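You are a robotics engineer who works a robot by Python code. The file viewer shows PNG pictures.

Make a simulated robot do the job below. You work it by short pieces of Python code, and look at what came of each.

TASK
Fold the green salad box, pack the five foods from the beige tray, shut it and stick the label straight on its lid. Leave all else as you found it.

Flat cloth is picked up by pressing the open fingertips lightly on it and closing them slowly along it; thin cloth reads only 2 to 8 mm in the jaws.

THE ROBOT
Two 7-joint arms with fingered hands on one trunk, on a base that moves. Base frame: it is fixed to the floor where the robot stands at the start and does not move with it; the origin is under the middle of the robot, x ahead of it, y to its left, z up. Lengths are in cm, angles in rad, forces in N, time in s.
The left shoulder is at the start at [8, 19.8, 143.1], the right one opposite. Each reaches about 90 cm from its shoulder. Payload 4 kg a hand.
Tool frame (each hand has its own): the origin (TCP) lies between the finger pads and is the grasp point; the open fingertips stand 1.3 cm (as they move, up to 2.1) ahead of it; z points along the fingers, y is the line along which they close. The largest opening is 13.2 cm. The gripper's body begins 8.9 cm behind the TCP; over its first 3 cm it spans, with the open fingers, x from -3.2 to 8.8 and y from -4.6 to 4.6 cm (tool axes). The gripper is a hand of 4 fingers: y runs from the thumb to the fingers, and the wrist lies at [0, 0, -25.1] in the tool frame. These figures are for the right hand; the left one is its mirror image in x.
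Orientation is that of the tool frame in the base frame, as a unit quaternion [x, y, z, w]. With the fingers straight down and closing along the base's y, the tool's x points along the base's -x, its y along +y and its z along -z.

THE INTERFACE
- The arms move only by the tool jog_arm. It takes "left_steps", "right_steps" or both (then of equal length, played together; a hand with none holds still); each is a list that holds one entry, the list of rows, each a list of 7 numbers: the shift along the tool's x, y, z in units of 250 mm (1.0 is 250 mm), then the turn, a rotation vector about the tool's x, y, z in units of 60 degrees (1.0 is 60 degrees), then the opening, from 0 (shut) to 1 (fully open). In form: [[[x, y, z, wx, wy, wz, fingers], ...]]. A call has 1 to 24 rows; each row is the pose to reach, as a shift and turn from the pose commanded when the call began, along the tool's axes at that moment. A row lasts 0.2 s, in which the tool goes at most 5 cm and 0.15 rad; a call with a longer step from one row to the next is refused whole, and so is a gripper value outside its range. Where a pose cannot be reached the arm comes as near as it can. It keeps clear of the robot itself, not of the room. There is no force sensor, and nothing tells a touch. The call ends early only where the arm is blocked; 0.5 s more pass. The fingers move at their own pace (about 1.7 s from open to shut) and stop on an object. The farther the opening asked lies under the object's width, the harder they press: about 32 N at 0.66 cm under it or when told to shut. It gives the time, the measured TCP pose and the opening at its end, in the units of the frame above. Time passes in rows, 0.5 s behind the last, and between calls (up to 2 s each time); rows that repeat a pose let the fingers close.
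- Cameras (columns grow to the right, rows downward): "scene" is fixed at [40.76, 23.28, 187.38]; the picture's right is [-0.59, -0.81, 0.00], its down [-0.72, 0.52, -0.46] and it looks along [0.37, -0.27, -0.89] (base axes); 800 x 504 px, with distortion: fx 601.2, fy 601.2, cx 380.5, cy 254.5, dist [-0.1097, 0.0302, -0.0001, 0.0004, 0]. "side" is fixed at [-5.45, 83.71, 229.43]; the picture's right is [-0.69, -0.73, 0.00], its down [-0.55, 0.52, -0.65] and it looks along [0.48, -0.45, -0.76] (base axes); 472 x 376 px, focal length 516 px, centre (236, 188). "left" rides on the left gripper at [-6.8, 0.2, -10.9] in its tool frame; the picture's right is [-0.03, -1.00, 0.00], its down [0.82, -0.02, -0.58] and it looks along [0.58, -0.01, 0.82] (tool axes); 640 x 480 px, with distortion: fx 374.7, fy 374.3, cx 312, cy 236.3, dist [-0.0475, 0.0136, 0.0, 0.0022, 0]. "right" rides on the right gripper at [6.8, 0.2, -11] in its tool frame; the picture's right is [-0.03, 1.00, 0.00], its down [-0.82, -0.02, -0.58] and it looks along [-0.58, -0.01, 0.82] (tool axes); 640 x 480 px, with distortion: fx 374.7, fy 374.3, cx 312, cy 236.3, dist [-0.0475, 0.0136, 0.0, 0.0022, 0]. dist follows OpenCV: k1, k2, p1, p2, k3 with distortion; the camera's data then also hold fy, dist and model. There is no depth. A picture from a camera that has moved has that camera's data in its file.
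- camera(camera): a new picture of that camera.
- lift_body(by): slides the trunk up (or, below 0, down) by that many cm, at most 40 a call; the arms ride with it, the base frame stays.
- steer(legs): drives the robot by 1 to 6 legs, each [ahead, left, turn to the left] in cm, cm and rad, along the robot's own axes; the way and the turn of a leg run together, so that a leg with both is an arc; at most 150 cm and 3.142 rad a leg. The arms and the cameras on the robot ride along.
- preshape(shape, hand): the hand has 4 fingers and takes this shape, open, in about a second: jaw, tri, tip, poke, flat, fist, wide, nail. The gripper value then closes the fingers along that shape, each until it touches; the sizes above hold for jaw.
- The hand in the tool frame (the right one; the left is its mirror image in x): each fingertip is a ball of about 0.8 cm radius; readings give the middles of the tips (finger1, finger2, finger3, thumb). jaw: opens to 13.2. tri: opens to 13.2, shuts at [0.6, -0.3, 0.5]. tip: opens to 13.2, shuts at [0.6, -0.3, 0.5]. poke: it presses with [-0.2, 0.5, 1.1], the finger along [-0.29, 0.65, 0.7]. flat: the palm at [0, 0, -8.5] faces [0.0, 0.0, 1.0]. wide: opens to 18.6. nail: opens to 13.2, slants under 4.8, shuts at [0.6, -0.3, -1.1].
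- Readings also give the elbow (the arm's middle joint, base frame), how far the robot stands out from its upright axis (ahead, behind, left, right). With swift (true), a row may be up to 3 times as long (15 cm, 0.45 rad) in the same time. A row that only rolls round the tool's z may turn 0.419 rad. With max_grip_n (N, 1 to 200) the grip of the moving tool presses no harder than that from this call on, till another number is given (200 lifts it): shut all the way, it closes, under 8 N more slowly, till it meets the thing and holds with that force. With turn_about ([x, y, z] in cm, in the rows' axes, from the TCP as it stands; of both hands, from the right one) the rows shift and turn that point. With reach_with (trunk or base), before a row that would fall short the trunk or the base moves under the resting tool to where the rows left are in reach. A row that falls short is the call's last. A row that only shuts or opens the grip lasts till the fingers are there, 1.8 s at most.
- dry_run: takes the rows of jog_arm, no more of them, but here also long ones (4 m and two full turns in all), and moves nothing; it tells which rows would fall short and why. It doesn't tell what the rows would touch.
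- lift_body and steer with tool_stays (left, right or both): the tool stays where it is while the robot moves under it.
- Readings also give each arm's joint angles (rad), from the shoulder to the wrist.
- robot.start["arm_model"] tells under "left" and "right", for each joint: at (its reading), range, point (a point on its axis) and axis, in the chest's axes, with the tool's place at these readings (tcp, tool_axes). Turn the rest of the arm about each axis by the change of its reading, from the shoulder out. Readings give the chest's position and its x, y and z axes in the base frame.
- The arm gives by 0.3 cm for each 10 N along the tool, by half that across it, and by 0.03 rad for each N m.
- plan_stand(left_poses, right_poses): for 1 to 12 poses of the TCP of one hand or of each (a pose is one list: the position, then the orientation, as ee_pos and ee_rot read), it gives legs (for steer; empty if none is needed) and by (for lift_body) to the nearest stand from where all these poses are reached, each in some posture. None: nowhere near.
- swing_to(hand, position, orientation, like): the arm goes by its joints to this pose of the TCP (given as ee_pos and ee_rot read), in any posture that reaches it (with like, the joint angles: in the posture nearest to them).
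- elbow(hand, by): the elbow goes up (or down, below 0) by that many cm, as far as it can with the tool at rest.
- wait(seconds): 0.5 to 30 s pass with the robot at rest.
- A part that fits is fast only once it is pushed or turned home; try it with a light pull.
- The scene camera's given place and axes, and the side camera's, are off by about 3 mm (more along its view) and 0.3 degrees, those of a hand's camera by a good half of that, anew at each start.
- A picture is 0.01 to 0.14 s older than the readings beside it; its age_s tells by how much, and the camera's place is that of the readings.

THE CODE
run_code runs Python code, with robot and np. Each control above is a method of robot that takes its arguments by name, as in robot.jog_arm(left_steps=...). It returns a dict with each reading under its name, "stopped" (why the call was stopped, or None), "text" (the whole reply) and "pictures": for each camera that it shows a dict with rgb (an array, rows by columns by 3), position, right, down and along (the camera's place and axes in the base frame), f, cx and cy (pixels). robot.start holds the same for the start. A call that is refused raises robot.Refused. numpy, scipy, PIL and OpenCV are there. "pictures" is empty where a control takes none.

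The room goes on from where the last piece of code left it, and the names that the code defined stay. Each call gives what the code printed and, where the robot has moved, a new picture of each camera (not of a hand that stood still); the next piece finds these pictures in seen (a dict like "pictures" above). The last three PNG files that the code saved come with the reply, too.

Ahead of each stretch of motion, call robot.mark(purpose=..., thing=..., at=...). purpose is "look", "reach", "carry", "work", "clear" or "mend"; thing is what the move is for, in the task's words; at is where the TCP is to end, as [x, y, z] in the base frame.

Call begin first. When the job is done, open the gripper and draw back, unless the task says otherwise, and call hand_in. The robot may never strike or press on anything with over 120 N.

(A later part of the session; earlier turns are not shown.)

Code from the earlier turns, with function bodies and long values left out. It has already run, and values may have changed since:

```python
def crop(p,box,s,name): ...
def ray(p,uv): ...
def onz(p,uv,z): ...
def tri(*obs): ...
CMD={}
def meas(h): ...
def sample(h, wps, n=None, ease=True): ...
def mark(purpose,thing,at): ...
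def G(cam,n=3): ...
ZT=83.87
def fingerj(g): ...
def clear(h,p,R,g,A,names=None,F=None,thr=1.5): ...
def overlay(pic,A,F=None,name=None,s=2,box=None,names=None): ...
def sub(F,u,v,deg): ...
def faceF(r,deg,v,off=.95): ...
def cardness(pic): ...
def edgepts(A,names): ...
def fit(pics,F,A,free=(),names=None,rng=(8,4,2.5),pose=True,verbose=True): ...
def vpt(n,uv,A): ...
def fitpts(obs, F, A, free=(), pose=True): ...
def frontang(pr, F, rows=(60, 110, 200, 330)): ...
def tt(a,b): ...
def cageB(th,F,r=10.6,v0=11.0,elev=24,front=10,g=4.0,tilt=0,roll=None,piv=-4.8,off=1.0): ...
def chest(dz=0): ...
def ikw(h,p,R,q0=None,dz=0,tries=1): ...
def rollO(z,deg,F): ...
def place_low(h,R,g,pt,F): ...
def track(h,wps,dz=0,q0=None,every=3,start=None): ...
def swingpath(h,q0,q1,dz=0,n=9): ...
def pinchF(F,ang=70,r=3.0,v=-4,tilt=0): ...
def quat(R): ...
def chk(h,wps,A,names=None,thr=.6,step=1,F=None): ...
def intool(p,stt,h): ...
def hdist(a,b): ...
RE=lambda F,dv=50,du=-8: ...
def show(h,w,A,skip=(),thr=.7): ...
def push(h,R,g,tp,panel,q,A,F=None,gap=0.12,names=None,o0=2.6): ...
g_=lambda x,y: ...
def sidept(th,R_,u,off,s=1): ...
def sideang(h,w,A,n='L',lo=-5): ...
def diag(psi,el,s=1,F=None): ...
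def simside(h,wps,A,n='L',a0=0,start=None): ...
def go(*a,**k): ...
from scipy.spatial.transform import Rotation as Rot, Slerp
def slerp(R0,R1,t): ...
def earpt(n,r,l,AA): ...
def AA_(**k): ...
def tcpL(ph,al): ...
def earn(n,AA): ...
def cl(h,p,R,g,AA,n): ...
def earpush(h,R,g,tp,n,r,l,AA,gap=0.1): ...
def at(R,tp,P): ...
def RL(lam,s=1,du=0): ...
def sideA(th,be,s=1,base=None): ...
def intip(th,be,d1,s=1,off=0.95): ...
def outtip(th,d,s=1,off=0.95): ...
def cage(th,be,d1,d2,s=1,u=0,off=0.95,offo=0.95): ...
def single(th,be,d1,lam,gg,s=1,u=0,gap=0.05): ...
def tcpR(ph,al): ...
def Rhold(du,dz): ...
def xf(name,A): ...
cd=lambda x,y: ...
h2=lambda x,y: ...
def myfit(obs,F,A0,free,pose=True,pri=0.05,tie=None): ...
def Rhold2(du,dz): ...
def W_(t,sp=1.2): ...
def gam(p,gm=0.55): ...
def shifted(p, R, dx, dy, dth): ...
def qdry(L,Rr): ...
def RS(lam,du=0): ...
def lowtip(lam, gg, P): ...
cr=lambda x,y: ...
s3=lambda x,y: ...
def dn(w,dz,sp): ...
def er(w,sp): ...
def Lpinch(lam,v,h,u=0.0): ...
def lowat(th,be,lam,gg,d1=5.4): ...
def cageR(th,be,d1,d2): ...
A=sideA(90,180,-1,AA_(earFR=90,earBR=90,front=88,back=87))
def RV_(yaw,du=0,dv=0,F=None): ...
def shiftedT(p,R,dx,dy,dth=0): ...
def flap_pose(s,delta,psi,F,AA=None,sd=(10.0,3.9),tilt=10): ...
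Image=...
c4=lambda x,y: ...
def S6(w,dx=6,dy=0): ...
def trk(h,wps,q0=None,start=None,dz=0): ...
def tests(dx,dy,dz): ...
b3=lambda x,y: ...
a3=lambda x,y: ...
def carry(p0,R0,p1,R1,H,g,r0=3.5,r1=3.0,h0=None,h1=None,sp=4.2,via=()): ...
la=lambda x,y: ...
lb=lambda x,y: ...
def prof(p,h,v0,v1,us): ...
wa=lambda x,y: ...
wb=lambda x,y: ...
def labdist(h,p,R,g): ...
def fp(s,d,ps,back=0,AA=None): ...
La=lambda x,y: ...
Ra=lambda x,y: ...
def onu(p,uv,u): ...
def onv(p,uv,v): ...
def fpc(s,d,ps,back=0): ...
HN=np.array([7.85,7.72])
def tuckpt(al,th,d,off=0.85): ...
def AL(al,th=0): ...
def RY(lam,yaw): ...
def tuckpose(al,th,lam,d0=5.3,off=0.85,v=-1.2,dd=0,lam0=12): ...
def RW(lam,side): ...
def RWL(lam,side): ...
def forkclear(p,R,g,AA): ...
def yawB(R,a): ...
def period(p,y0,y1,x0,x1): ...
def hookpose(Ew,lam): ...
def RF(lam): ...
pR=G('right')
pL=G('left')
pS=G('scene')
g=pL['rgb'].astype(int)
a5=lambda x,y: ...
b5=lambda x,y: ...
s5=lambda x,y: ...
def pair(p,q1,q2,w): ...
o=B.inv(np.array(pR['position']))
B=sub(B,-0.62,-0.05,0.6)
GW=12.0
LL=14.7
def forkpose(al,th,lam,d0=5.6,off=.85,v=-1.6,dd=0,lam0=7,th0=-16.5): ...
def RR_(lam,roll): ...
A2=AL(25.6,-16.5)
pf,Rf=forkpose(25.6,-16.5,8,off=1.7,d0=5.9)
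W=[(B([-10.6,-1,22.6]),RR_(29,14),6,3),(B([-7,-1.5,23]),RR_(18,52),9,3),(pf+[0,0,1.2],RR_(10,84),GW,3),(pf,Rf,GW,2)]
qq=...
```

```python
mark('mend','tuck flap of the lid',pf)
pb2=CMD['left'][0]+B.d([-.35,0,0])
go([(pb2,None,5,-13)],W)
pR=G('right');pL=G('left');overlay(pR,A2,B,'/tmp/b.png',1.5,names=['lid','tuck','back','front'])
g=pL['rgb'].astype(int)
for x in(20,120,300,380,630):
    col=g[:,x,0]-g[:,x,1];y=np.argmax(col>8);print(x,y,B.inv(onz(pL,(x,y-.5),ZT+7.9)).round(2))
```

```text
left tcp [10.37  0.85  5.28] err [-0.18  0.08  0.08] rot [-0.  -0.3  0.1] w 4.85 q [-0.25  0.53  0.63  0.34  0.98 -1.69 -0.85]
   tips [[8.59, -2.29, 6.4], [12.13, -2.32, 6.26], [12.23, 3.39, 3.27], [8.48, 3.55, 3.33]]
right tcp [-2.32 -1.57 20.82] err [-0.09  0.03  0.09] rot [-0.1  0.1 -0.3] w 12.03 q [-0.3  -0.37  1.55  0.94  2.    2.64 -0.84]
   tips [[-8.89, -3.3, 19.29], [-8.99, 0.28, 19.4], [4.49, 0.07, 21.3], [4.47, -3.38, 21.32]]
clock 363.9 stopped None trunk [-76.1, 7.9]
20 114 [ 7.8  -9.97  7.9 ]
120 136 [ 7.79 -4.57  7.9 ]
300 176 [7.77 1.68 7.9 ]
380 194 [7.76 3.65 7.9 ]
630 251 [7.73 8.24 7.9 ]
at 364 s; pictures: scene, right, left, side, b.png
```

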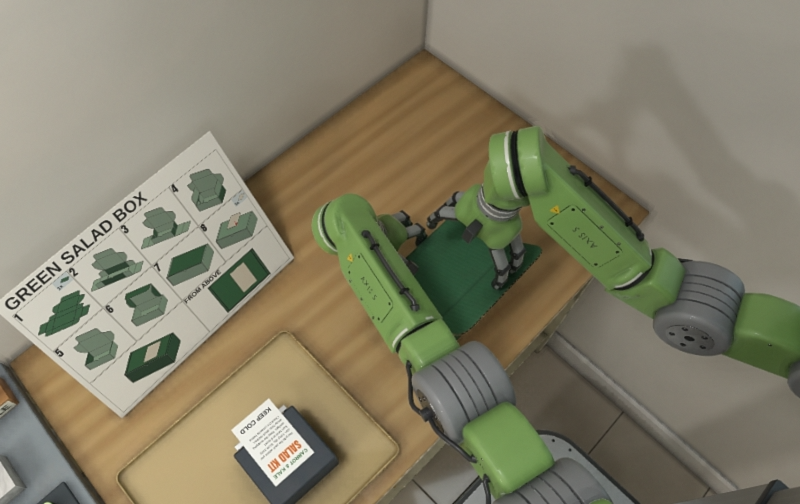

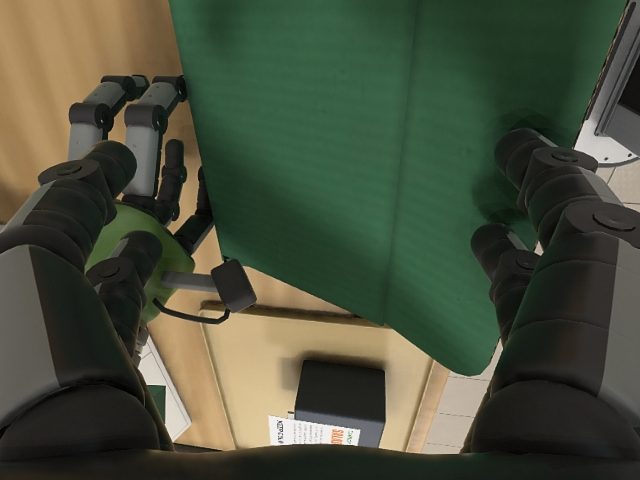

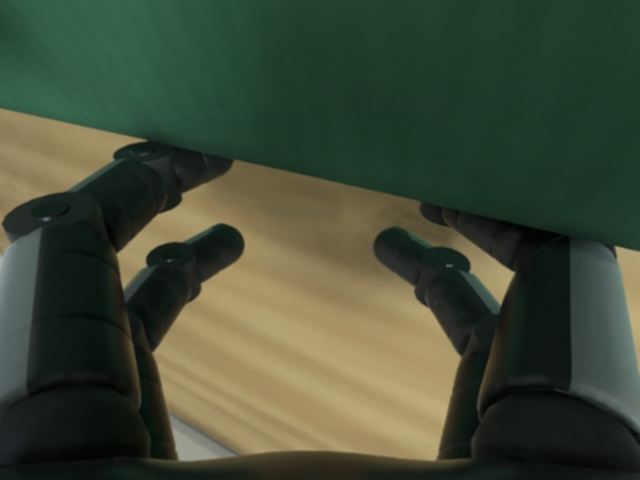

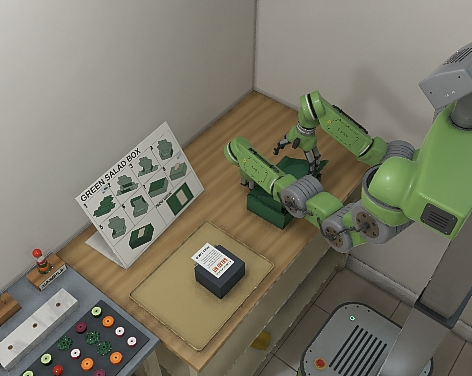

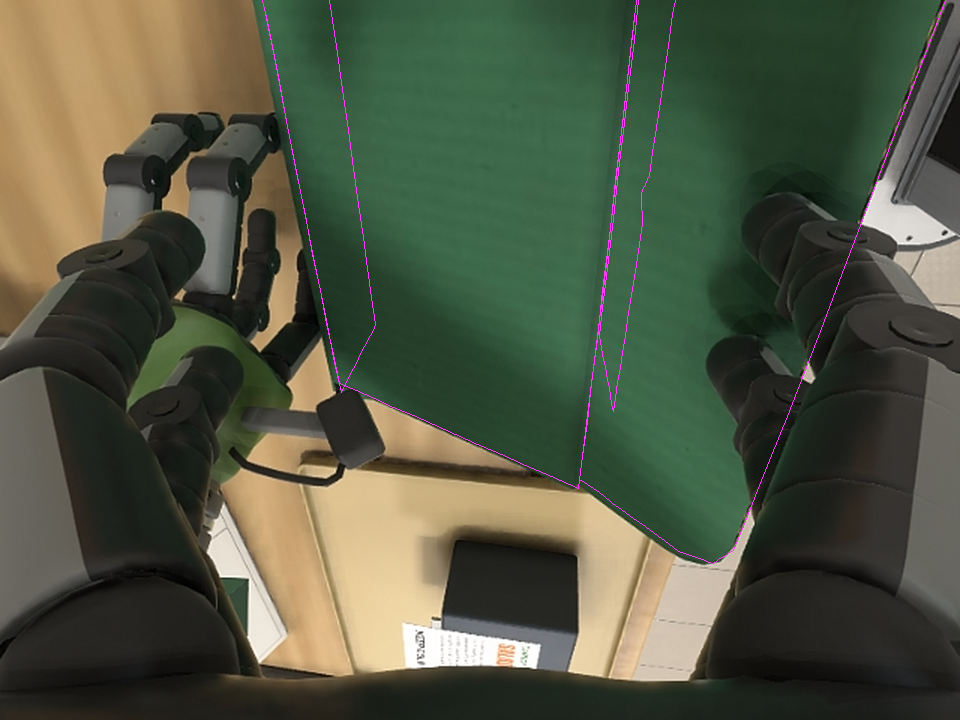

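```python
TS=[(25.6,-16.5,8),(25.3,-5,8),(24.6,7,8),(23.8,19,9),(23,32,11),(22.5,45,13)]
W=[forkpose(al,th,lam,lam0=8,d0=5.75)+(GW,-1) for al,th,lam in TS]
mark('work','tuck flap of the lid',W[-1][0])
go(None,W)
A2=AL(22.5,45);pR=G('right');overlay(pR,A2,B,'/tmp/b.png',1.5,names=['lid','tuck','back','front'])
```

```text
left tcp [10.35  0.83  5.3 ] err [-0.21  0.06  0.1 ] rot [-0.1 -0.5  0.1] w 4.88 q [-0.25  0.53  0.63  0.33  0.98 -1.69 -0.85]
   tips [[8.57, -2.31, 6.42], [12.11, -2.34, 6.29], [12.21, 3.37, 3.29], [8.45, 3.53, 3.34]]
right tcp [-4.46 -1.63 14.48] err [-0.12 -0.03  0.21] rot [0.2 0.4 0.2] w 11.98 q [-0.33 -0.5   1.27  1.3   2.19  2.37 -0.62]
   tips [[-10.96, -3.42, 12.51], [-11.01, 0.17, 12.53], [2.27, 0.06, 15.53], [2.28, -3.39, 15.52]]
clock 365.6 stopped None trunk [-76.1, 7.9]
at 366 s; pictures: scene, right, side, b.png
```

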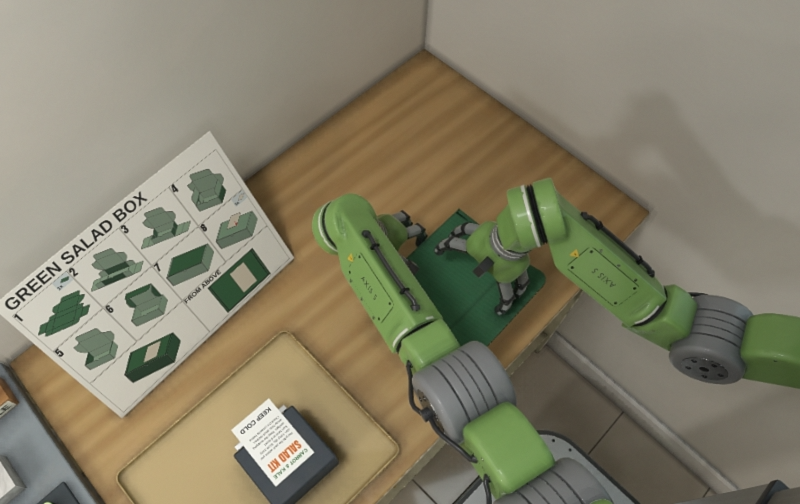

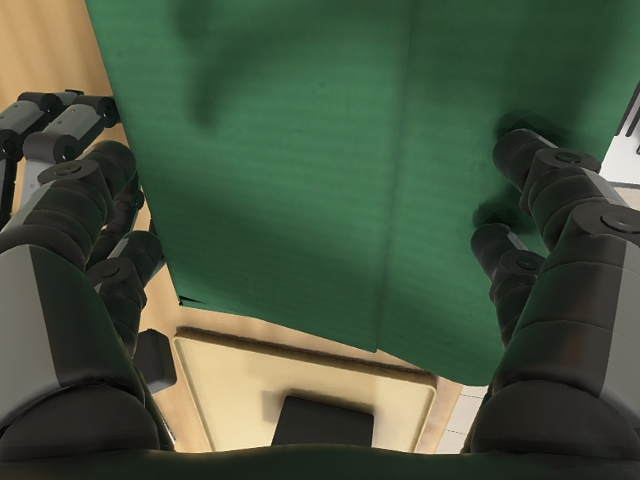

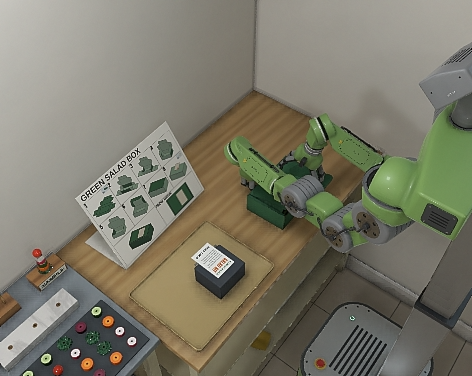

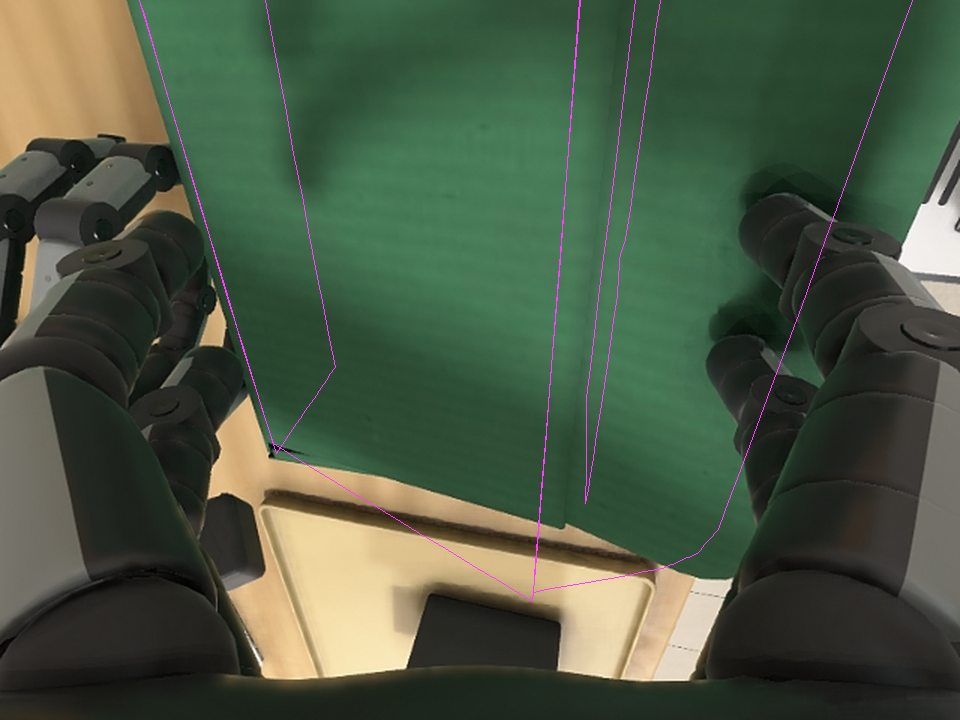

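```python
pS=G('scene');pD=G('side')
print('crease L corner',onv(pR,(376,352),11.1).round(2))
obs=[(pR,'lid',(29.95,11.1),(376,352)),(pR,'tuck',(35,10.5),(452,380)),(pR,'tuck',(36.3,9.9),(482,386))]
crop(pR,(330,300,520,420),5,'/tmp/a.png')
r=fit([pS,pD,pR],B,AL(10,-10),free=('lid','tuck'),names=['base','front','back','lid','tuck','outL','outR'])
from scipy.optimize import brentq
def wall_alpha(e,W=(-7.75,7.62),hn=(7.65,7.72),gap=0.15):
    n=np.array([np.sin(np.radians(e)),np.cos(np.radians(e))])
    f=lambda al:(np.array(hn)+LL*np.array([-np.cos(np.radians(al)),np.sin(np.radians(al))])-W)@n-gap
    xs=np.arange(-5,32,.25);v=np.array([f(x) for x in xs]);i=np.where(v>0)[0]
    return brentq(f,xs[i[0]-1],xs[i[0]]) if len(i) and i[0]>0 else None
for e in(10,0,-15,-30,-45,-55,-60,-64,-67,-69,-70,-71): 
    al=wall_alpha(e);print(e,al and round(al,1),al and round(al-e,1))
```

```text
crease L corner [-7.14 11.1   9.8 ]
fit [ 0.15 -0.15 -0.38 81.23 -9.96] n [74, 120, 75] med 0.08
10 -0.3 -10.3
0 0.2 0.2
-15 0.9 15.9
-30 1.9 31.9
-45 3.3 48.3
-55 4.8 59.8
-60 6.1 66.1
-64 7.6 71.6
-67 9.4 76.4
-69 11.3 80.3
-70 12.9 82.9
-71 15.9 86.9
at 366 s; pictures: a.png
```

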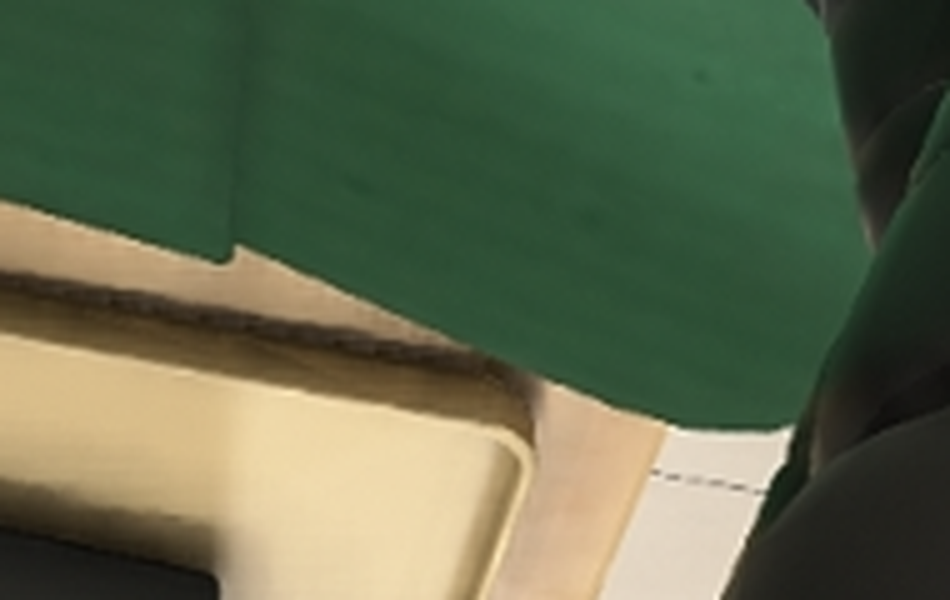

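```python
def cpose(al,e,lam,d,off=.8,v=-1.6):
    c,tip=tuckpt(al,al-e,d,off);R=RF(lam)
    return B([c[0],v,c[1]])-R@np.array([0,GW/2+.8,0.5]),R
HN[:]=[7.6,7.72]
tipnow=np.array([-10.985,12.52]);C=HN+LL*np.array([-np.cos(np.radians(8.3)),np.sin(np.radians(8.3))]);e0=18.5
print('d,off',(tipnow-C)@[-np.cos(np.radians(e0)),np.sin(np.radians(e0))],(tipnow-C)@[np.sin(np.radians(e0)),np.cos(np.radians(e0))])
D0=4.7
def droll(e,lam): return D0-0.8*np.radians((e0-e)-(lam-13))
PS=[(4,18,14),(0,16,15),(0.1,2,16),(0.9,-14,18),(1.9,-30,20),(3.3,-45,22)]
W=[cpose(al,e,lam,droll(e,lam))+(GW,-1.5) for al,e,lam in PS]
for (al,e,lam),w in zip(PS,W): print(B.inv(w[0]).round(2),round(droll(e,lam),2),clear('right',w[0],w[1],GW,AL(al,al-e),thr=1.5),hdist(tuple(CMD['left']),w[:3])[0])
r=qdry(None,W);print(r)
```

```text
d,off 4.679982045603801 1.2579921883989942
[-4.82 -1.6  13.09] 4.71 {'tuck': (0.08, 'F3.0')} 3.9
[-4.95 -1.6  12.03] 4.69 {'tuck': (0.08, 'F3.0')} 4.0
[-5.18 -1.6  11.06] 4.51 {'tuck': (0.03, 'F3.0')} 4.3
[-5.17 -1.6  10.26] 4.32 {'tuck': (-0.05, 'F3.0')} 4.5
[-4.84 -1.6   9.64] 4.12 {'tuck': (-0.13, 'F3.0')} 4.5
[-4.31 -1.6   9.36] 3.94 {'tuck': (-0.2, 'F3.0')} 4.4
every row is in reach
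at 366 s; pictures: scene, side
```

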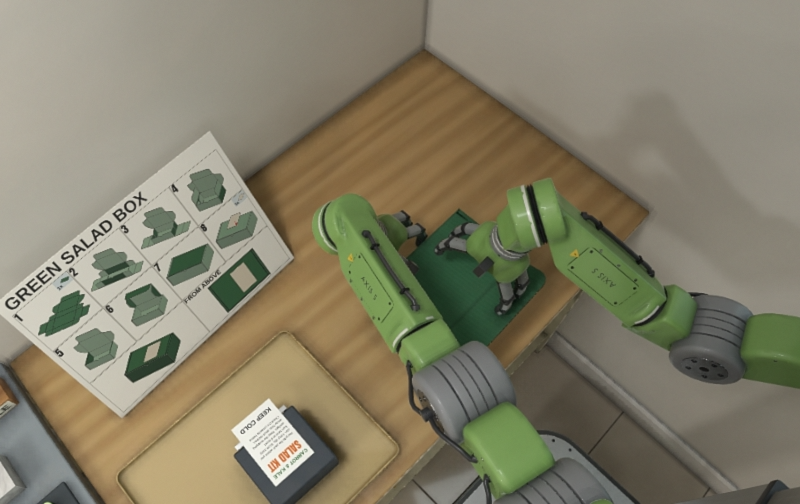

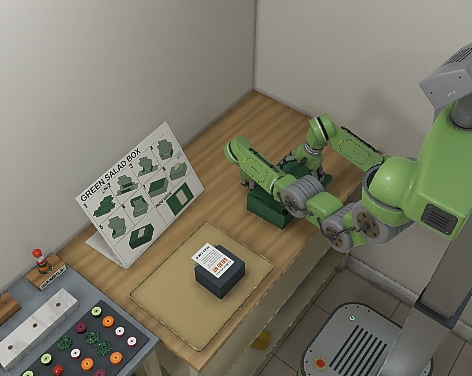

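```python
mark('work','tuck flap of the lid',W[-1][0])
go(None,W[:4])
A2=AL(0.9,15);pR=G('right');pL=G('left');overlay(pR,A2,B,'/tmp/b.png',1.5,names=['lid','tuck','back','front'])
pD=G('side');crop(pD,(230,140,370,240),6,'/tmp/c.png')
```

```text
left tcp [10.34  0.84  5.31] err [-0.22  0.07  0.11] rot [-0.1 -0.5  0.1] w 4.88 q [-0.25  0.53  0.63  0.33  0.98 -1.69 -0.85]
   tips [[8.56, -2.3, 6.43], [12.1, -2.33, 6.3], [12.2, 3.38, 3.3], [8.45, 3.54, 3.35]]
right tcp [-5.36 -1.46 10.54] err [-0.19  0.14  0.28] rot [0.3 0.3 0.3] w 11.98 q [-0.36 -0.56  1.09  1.48  2.31  2.13 -0.44]
   tips [[-11.52, -3.22, 8.05], [-11.53, 0.34, 7.91], [1.25, 0.23, 12.18], [1.27, -3.22, 12.18]]
clock 367.1 stopped None trunk [-76.1, 7.9]
at 367 s; pictures: scene, right, side, b.png, c.png
```

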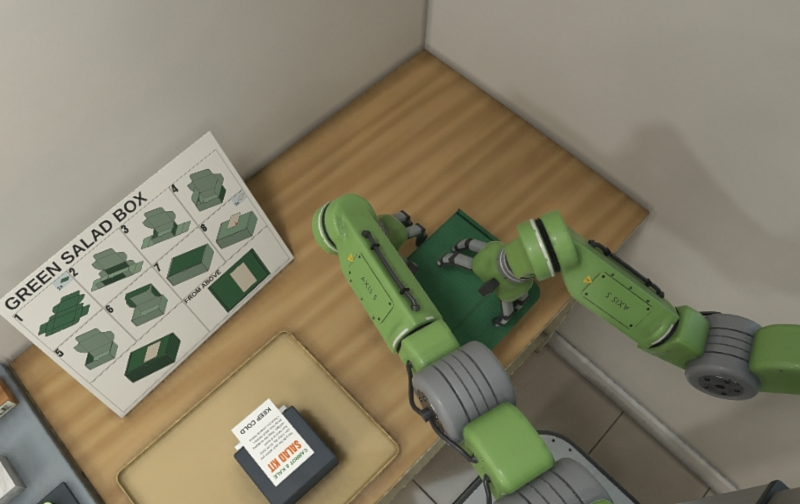

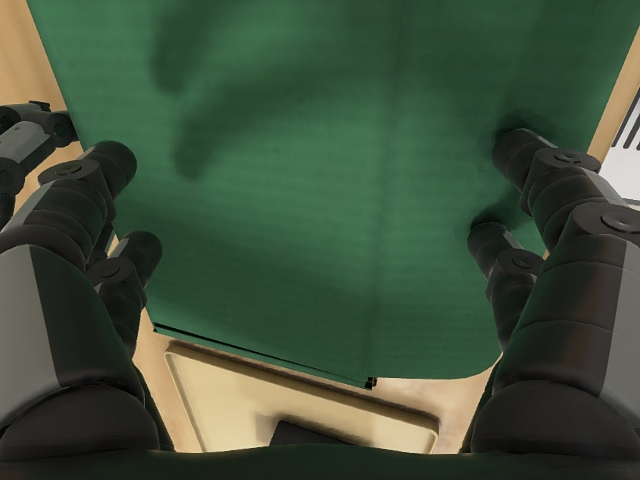

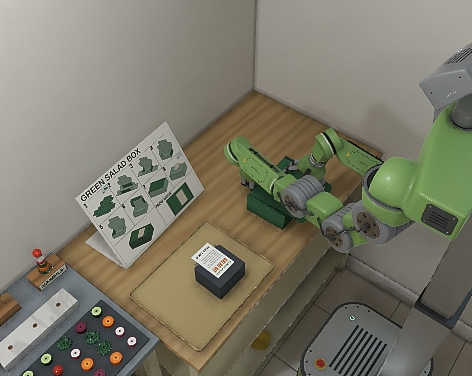

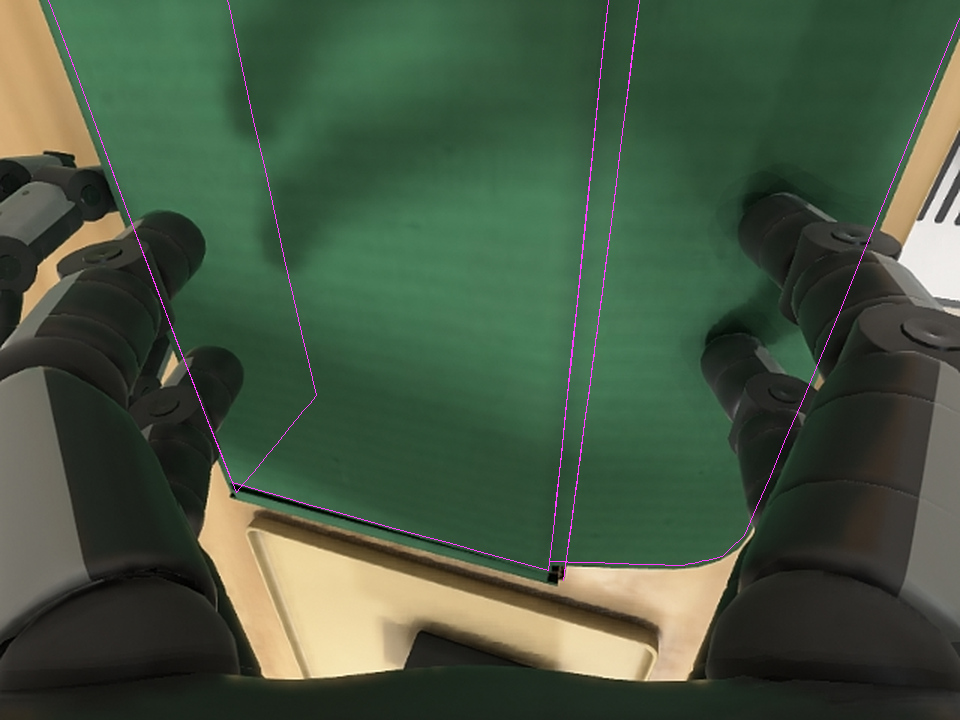

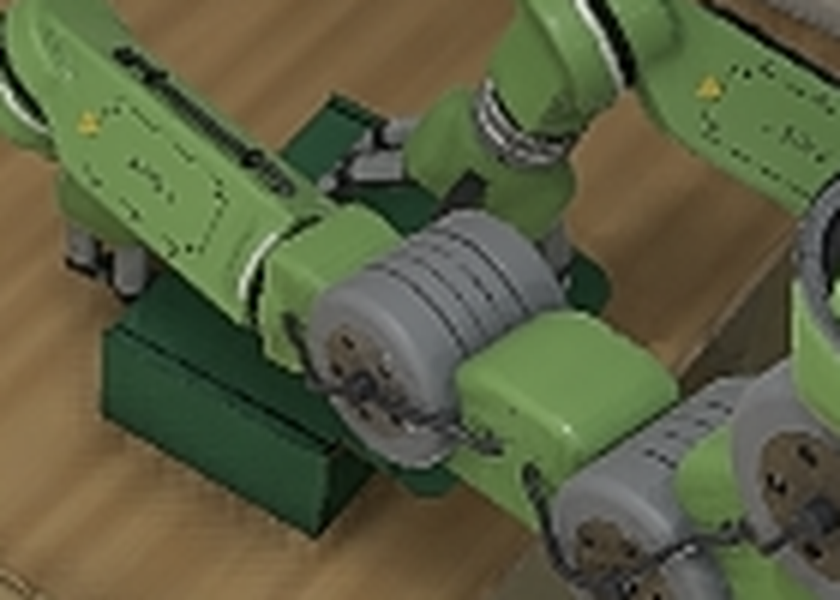

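```python
PS=[(1.9,-30,20),(3.3,-45,22),(4.8,-55,23),(6.4,-61,23)]
W=[cpose(al,e,lam,droll(e,lam),off=.75)+(GW,-1.5) for al,e,lam in PS]
print(qdry(None,W))
mark('work','tuck flap of the lid',W[-1][0])
go(None,W)
A2=AL(6.4,67.4);pR=G('right');pL=G('left');overlay(pR,A2,B,'/tmp/b.png',1.5,names=['lid','tuck','back','front'])
pD=G('side');crop(pD,(230,140,370,240),6,'/tmp/c.png')
```

```text
every row is in reach
left tcp [10.69  0.86  5.44] err [0.13 0.09 0.24] rot [-0.  -0.5  0. ] w 4.85 q [-0.25  0.54  0.62  0.33  0.98 -1.69 -0.86]
   tips [[8.9, -2.28, 6.56], [12.44, -2.31, 6.43], [12.56, 3.4, 3.43], [8.8, 3.57, 3.48]]
right tcp [-3.93 -1.44  9.72] err [-0.52  0.16  0.14] rot [ 0.2  1.4 -0.1] w 12.2 q [-0.37 -0.53  1.02  1.51  2.36  2.   -0.35]
   tips [[-10.46, -3.16, 6.68], [-10.5, 0.34, 6.67], [2.56, 0.21, 11.81], [2.55, -3.24, 11.81]]
clock 368.8 stopped None trunk [-76.1, 7.9]
at 369 s; pictures: scene, right, side, b.png, c.png
```

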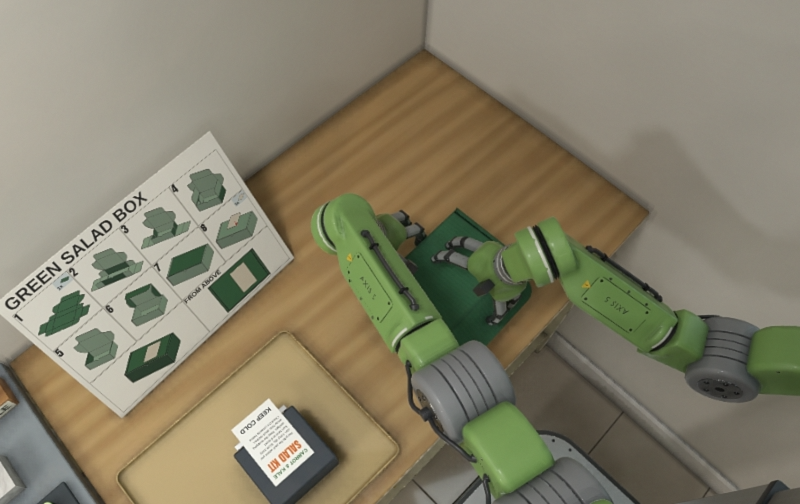

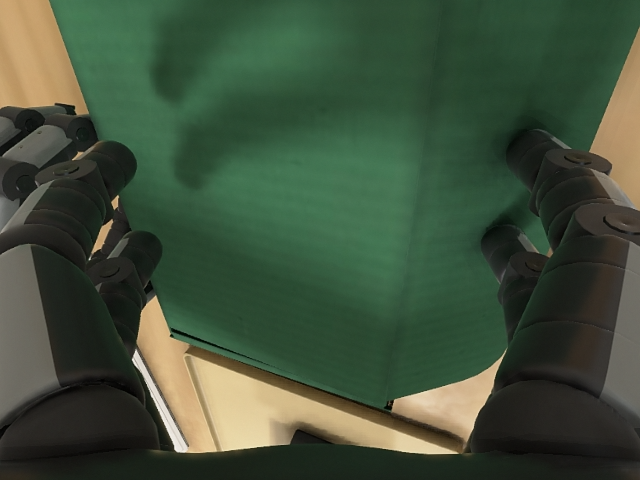

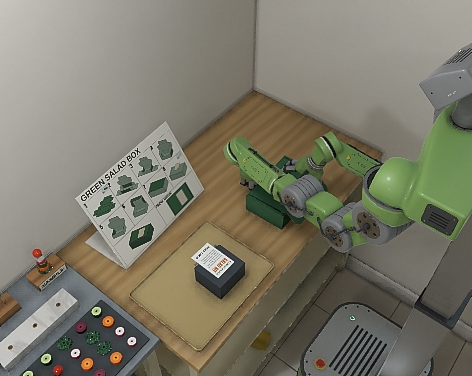

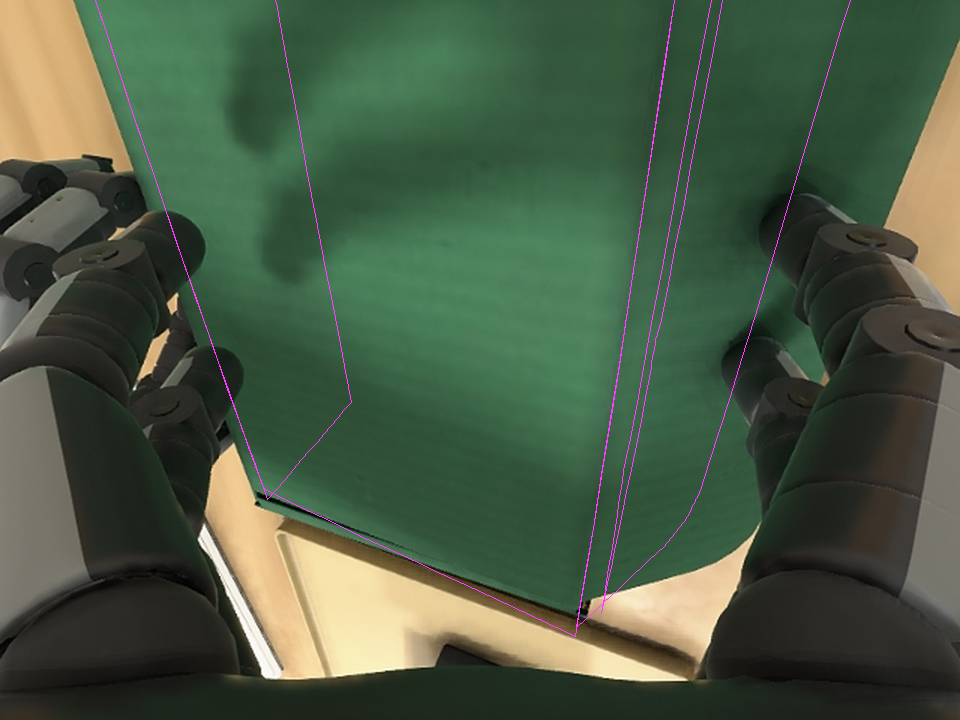

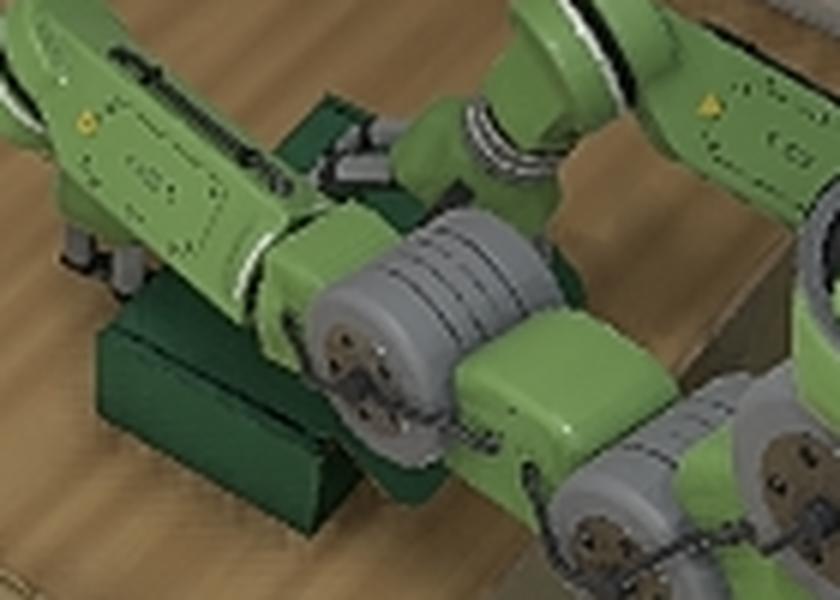

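```python
pS=G('scene')
crop(pR,(340,320,520,430),5,'/tmp/a.png')
r=fit([pS,pD,pR],sub(B,.35,0,0),AL(3,45),free=('lid','tuck'),names=['base','front','back','lid','tuck','outL','outR'])
overlay(pR,r[1],r[0],'/tmp/b.png',1.5,names=['lid','tuck','back','front','topL'])
g=pL['rgb'].astype(int)
for x in(20,120,300,380,630):
    col=g[:,x,0]-g[:,x,1];y=np.argmax(col>8);print(x,y,B.inv(onz(pL,(x,y-.5),ZT+7.9)).round(2))
```

```text
fit [ 0.06 -0.04 -0.52 86.14 39.32] n [78, 129, 83] med 0.129
20 115 [  7.94 -10.36   7.9 ]
120 136 [ 7.88 -4.81  7.9 ]
300 175 [7.84 1.59 7.9 ]
380 193 [7.83 3.61 7.9 ]
630 249 [7.78 8.3  7.9 ]
at 369 s; pictures: a.png, b.png
```

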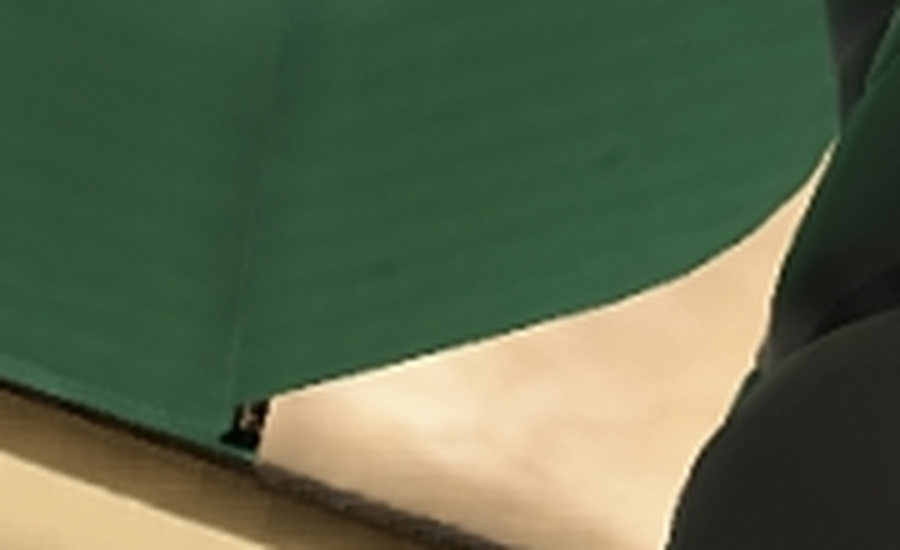

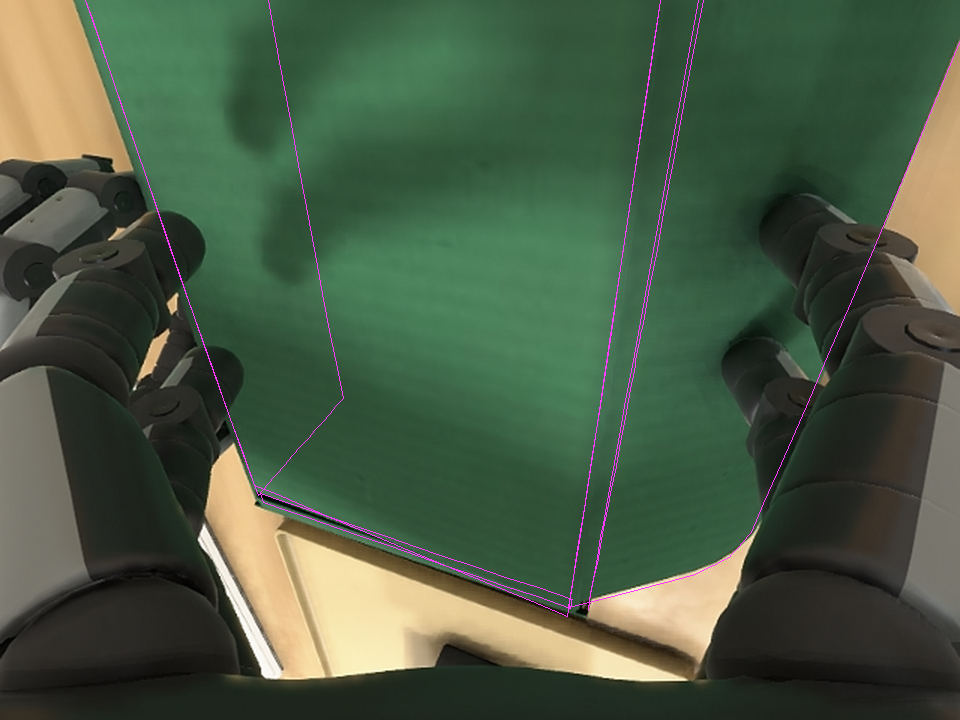

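```python
HN[:]=[8.0,7.72];e0=-36;D0=4.1
def droll(e,lam): return D0-0.8*np.radians((e0-e)-(lam-23))
def cp2(al,e,lam,g,lead=(1.0,-.1),fd=.45,off=.75):
    c,tip=tuckpt(al,al-e,droll(e,lam),off);R=RF(lam)
    act=B([c[0],-1.5,c[1]])-R@np.array([0,g/2+.8+fd,0.5])
    return B([c[0]+lead[0],-1.6,c[1]+lead[1]])-R@np.array([0,g/2+.8,0.5]),R,act,c,tip
x=cp2(3.5,-36,23,12);print(B.inv(x[0]).round(2),B.inv(CMD['right'][0]).round(2),B.inv(x[2]).round(2),x[3])
pl_=meas('left')
for g,l2 in((12,23),(12,30),(10,23),(10,28)):
    print(g,l2,[hdist((pl_[0],pl_[1],5),(cp2(al,e,l2,g)[2],RF(l2),g))[0] for al,e in[(10,-67),(21,-68),(27,-67),(31,-74),(25,-78),(18,-80)]])
```

```text
[-3.37 -1.6   9.83] [-3.41 -1.6   9.58] [-3.95 -1.5  10.11] [-10.43    6.814]
12 23 [2.9, 2.4, 2.0, 1.6, 1.6, 1.7]
12 30 [3.6, 3.2, 3.1, 2.6, 2.5, 2.7]
10 23 [4.0, 3.5, 3.5, 2.8, 3.2, 3.4]
10 28 [4.1, 3.6, 3.6, 3.4, 3.5, 3.5]
at 369 s; pictures: none, as the robot has not moved
```

```python
PS=[(4,-48,24),(6,-59,25),(9.5,-65,26),(14,-67,27)]
W=[cp2(al,e,lam,12,lead=(1.05,-.25))[:2]+(GW,-1.5) for al,e,lam in PS]
print([B.inv(w[0]).round(2).tolist() for w in W],qdry(None,W))
mark('work','tuck flap of the lid',W[-1][0])
go(None,W)
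def lookfit(al,th,du=.4):
    global pR,pL,pS,pD
    pR=G('right');pL=G('left');pS=G('scene');pD=G('side')
    r=fit([pS,pD,pR],sub(B,du,0,0),AL(al,th),free=('lid','tuck'),names=['base','front','back','lid','tuck','outL','outR'])
    overlay(pR,r[1],r[0],'/tmp/b.png',1.5,names=['lid','tuck','back','front','topL']);crop(pD,(230,140,370,240),6,'/tmp/c.png')
    return r
r=lookfit(14,81)
```

```text
[[-2.8, -1.6, 9.29], [-2.22, -1.6, 9.46], [-1.81, -1.6, 10.26], [-1.53, -1.6, 11.42]] every row is in reach
left tcp [10.86  0.94  5.4 ] err [0.31 0.17 0.2 ] rot [-0.1 -0.6  0.4] w 4.76 q [-0.25  0.54  0.62  0.33  0.98 -1.68 -0.85]
   tips [[9.04, -2.19, 6.41], [12.64, -2.22, 6.39], [12.72, 3.49, 3.4], [9.05, 3.62, 3.42]]
right tcp [-1.98 -1.43 11.32] err [-0.46  0.17 -0.1 ] rot [0.3 1.7 0.2] w 12.05 q [-0.36 -0.51  1.01  1.52  2.37  1.96 -0.34]
   tips [[-7.91, -3.3, 8.0], [-7.9, 0.3, 7.97], [4.35, 0.24, 13.83], [4.36, -3.21, 13.82]]
clock 370.5 stopped None trunk [-76.1, 7.9]
fit [ 0.35 -0.12  0.14 85.76 48.85] n [50, 104, 95] med 0.103
at 370 s; pictures: scene, right, side, b.png, c.png
```

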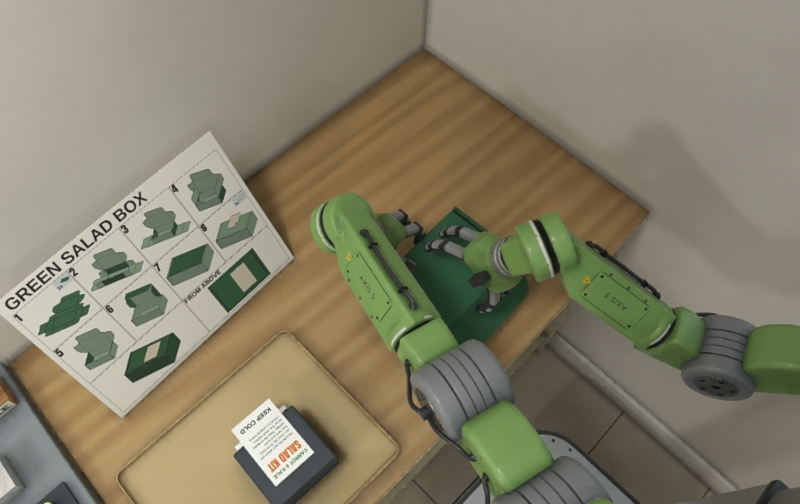

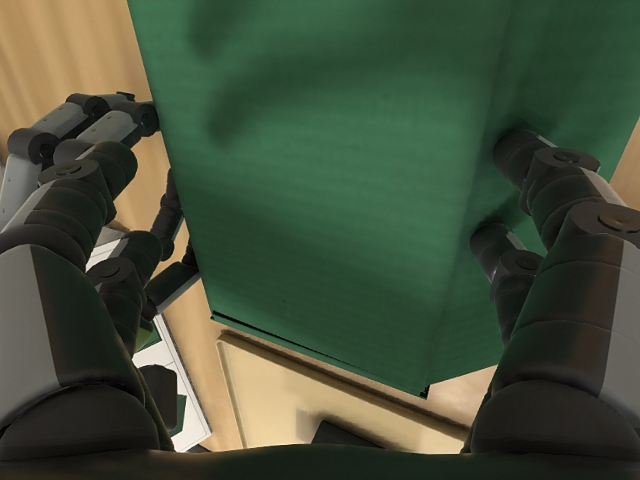

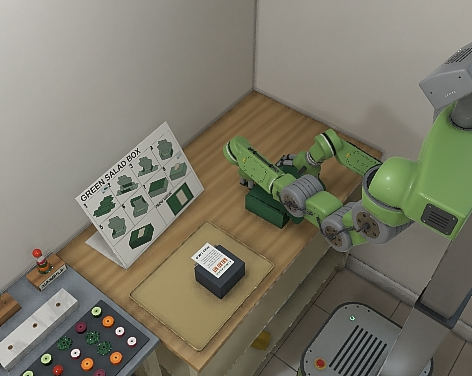

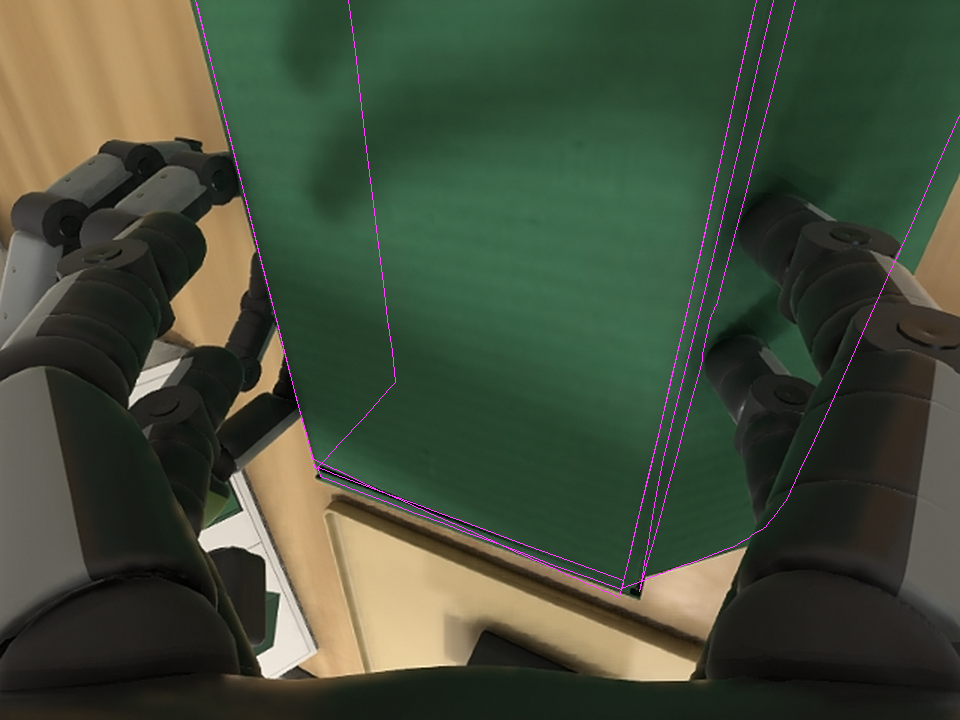

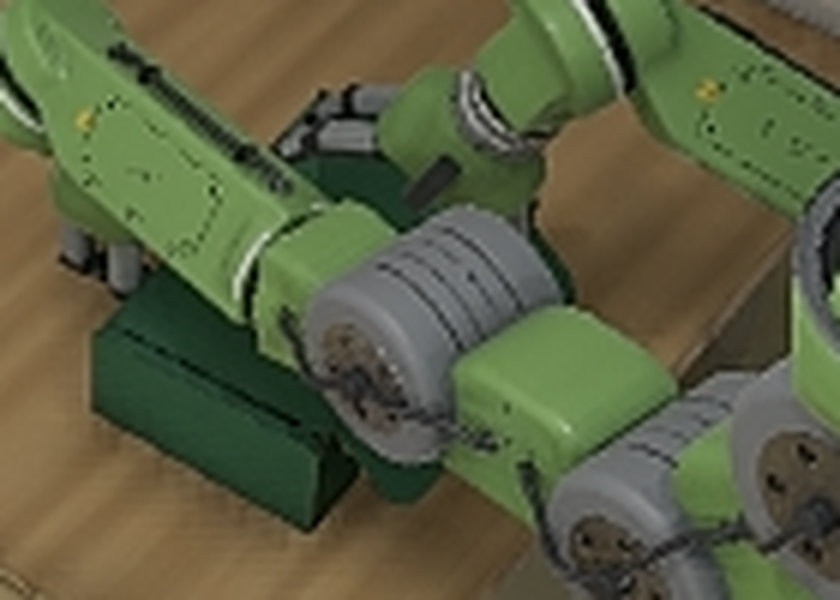

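```python
def tp(u,h,lam,g=12.,v=-1.6):
    R=RF(lam);return B([u,v,h])-R@np.array([0,g/2+.8,0.5]),R,g
W=[tp(-8.6,8.7,27)+(-1.5,),tp(-10.3,10.0,27)+(-1,),tp(-13.3,9.8,27)+(-1,),tp(-15.3,8.3,27)+(-1,)]
r=qdry(None,W);print(r)
mark('mend','tuck flap of the lid',W[-1][0])
go(None,W)
r=lookfit(2,25,0.1)
```

```text
every row is in reach
left tcp [10.46  0.78  5.21] err [-0.09  0.01  0.01] rot [-0.  -0.3  0.2] w 4.83 q [-0.25  0.53  0.63  0.33  0.98 -1.69 -0.85]
   tips [[8.59, -2.45, 6.32], [12.23, -2.39, 6.19], [12.32, 3.32, 3.2], [8.65, 3.46, 3.24]]
right tcp [-9.81 -1.62 11.85] err [-0.35 -0.02  0.02] rot [0.1 0.3 0.1] w 11.91 q [-0.47 -0.78  1.    1.81  2.32  1.95 -0.25]
   tips [[-15.66, -3.49, 8.39], [-15.65, 0.11, 8.36], [-3.54, 0.05, 14.5], [-3.54, -3.4, 14.5]]
clock 372.1 stopped None trunk [-76.1, 7.9]
fit [ 0.05 -0.18  0.31 79.43 24.91] n [95, 151, 89] med 0.127
at 372 s; pictures: scene, right, left, side, b.png, c.png
```

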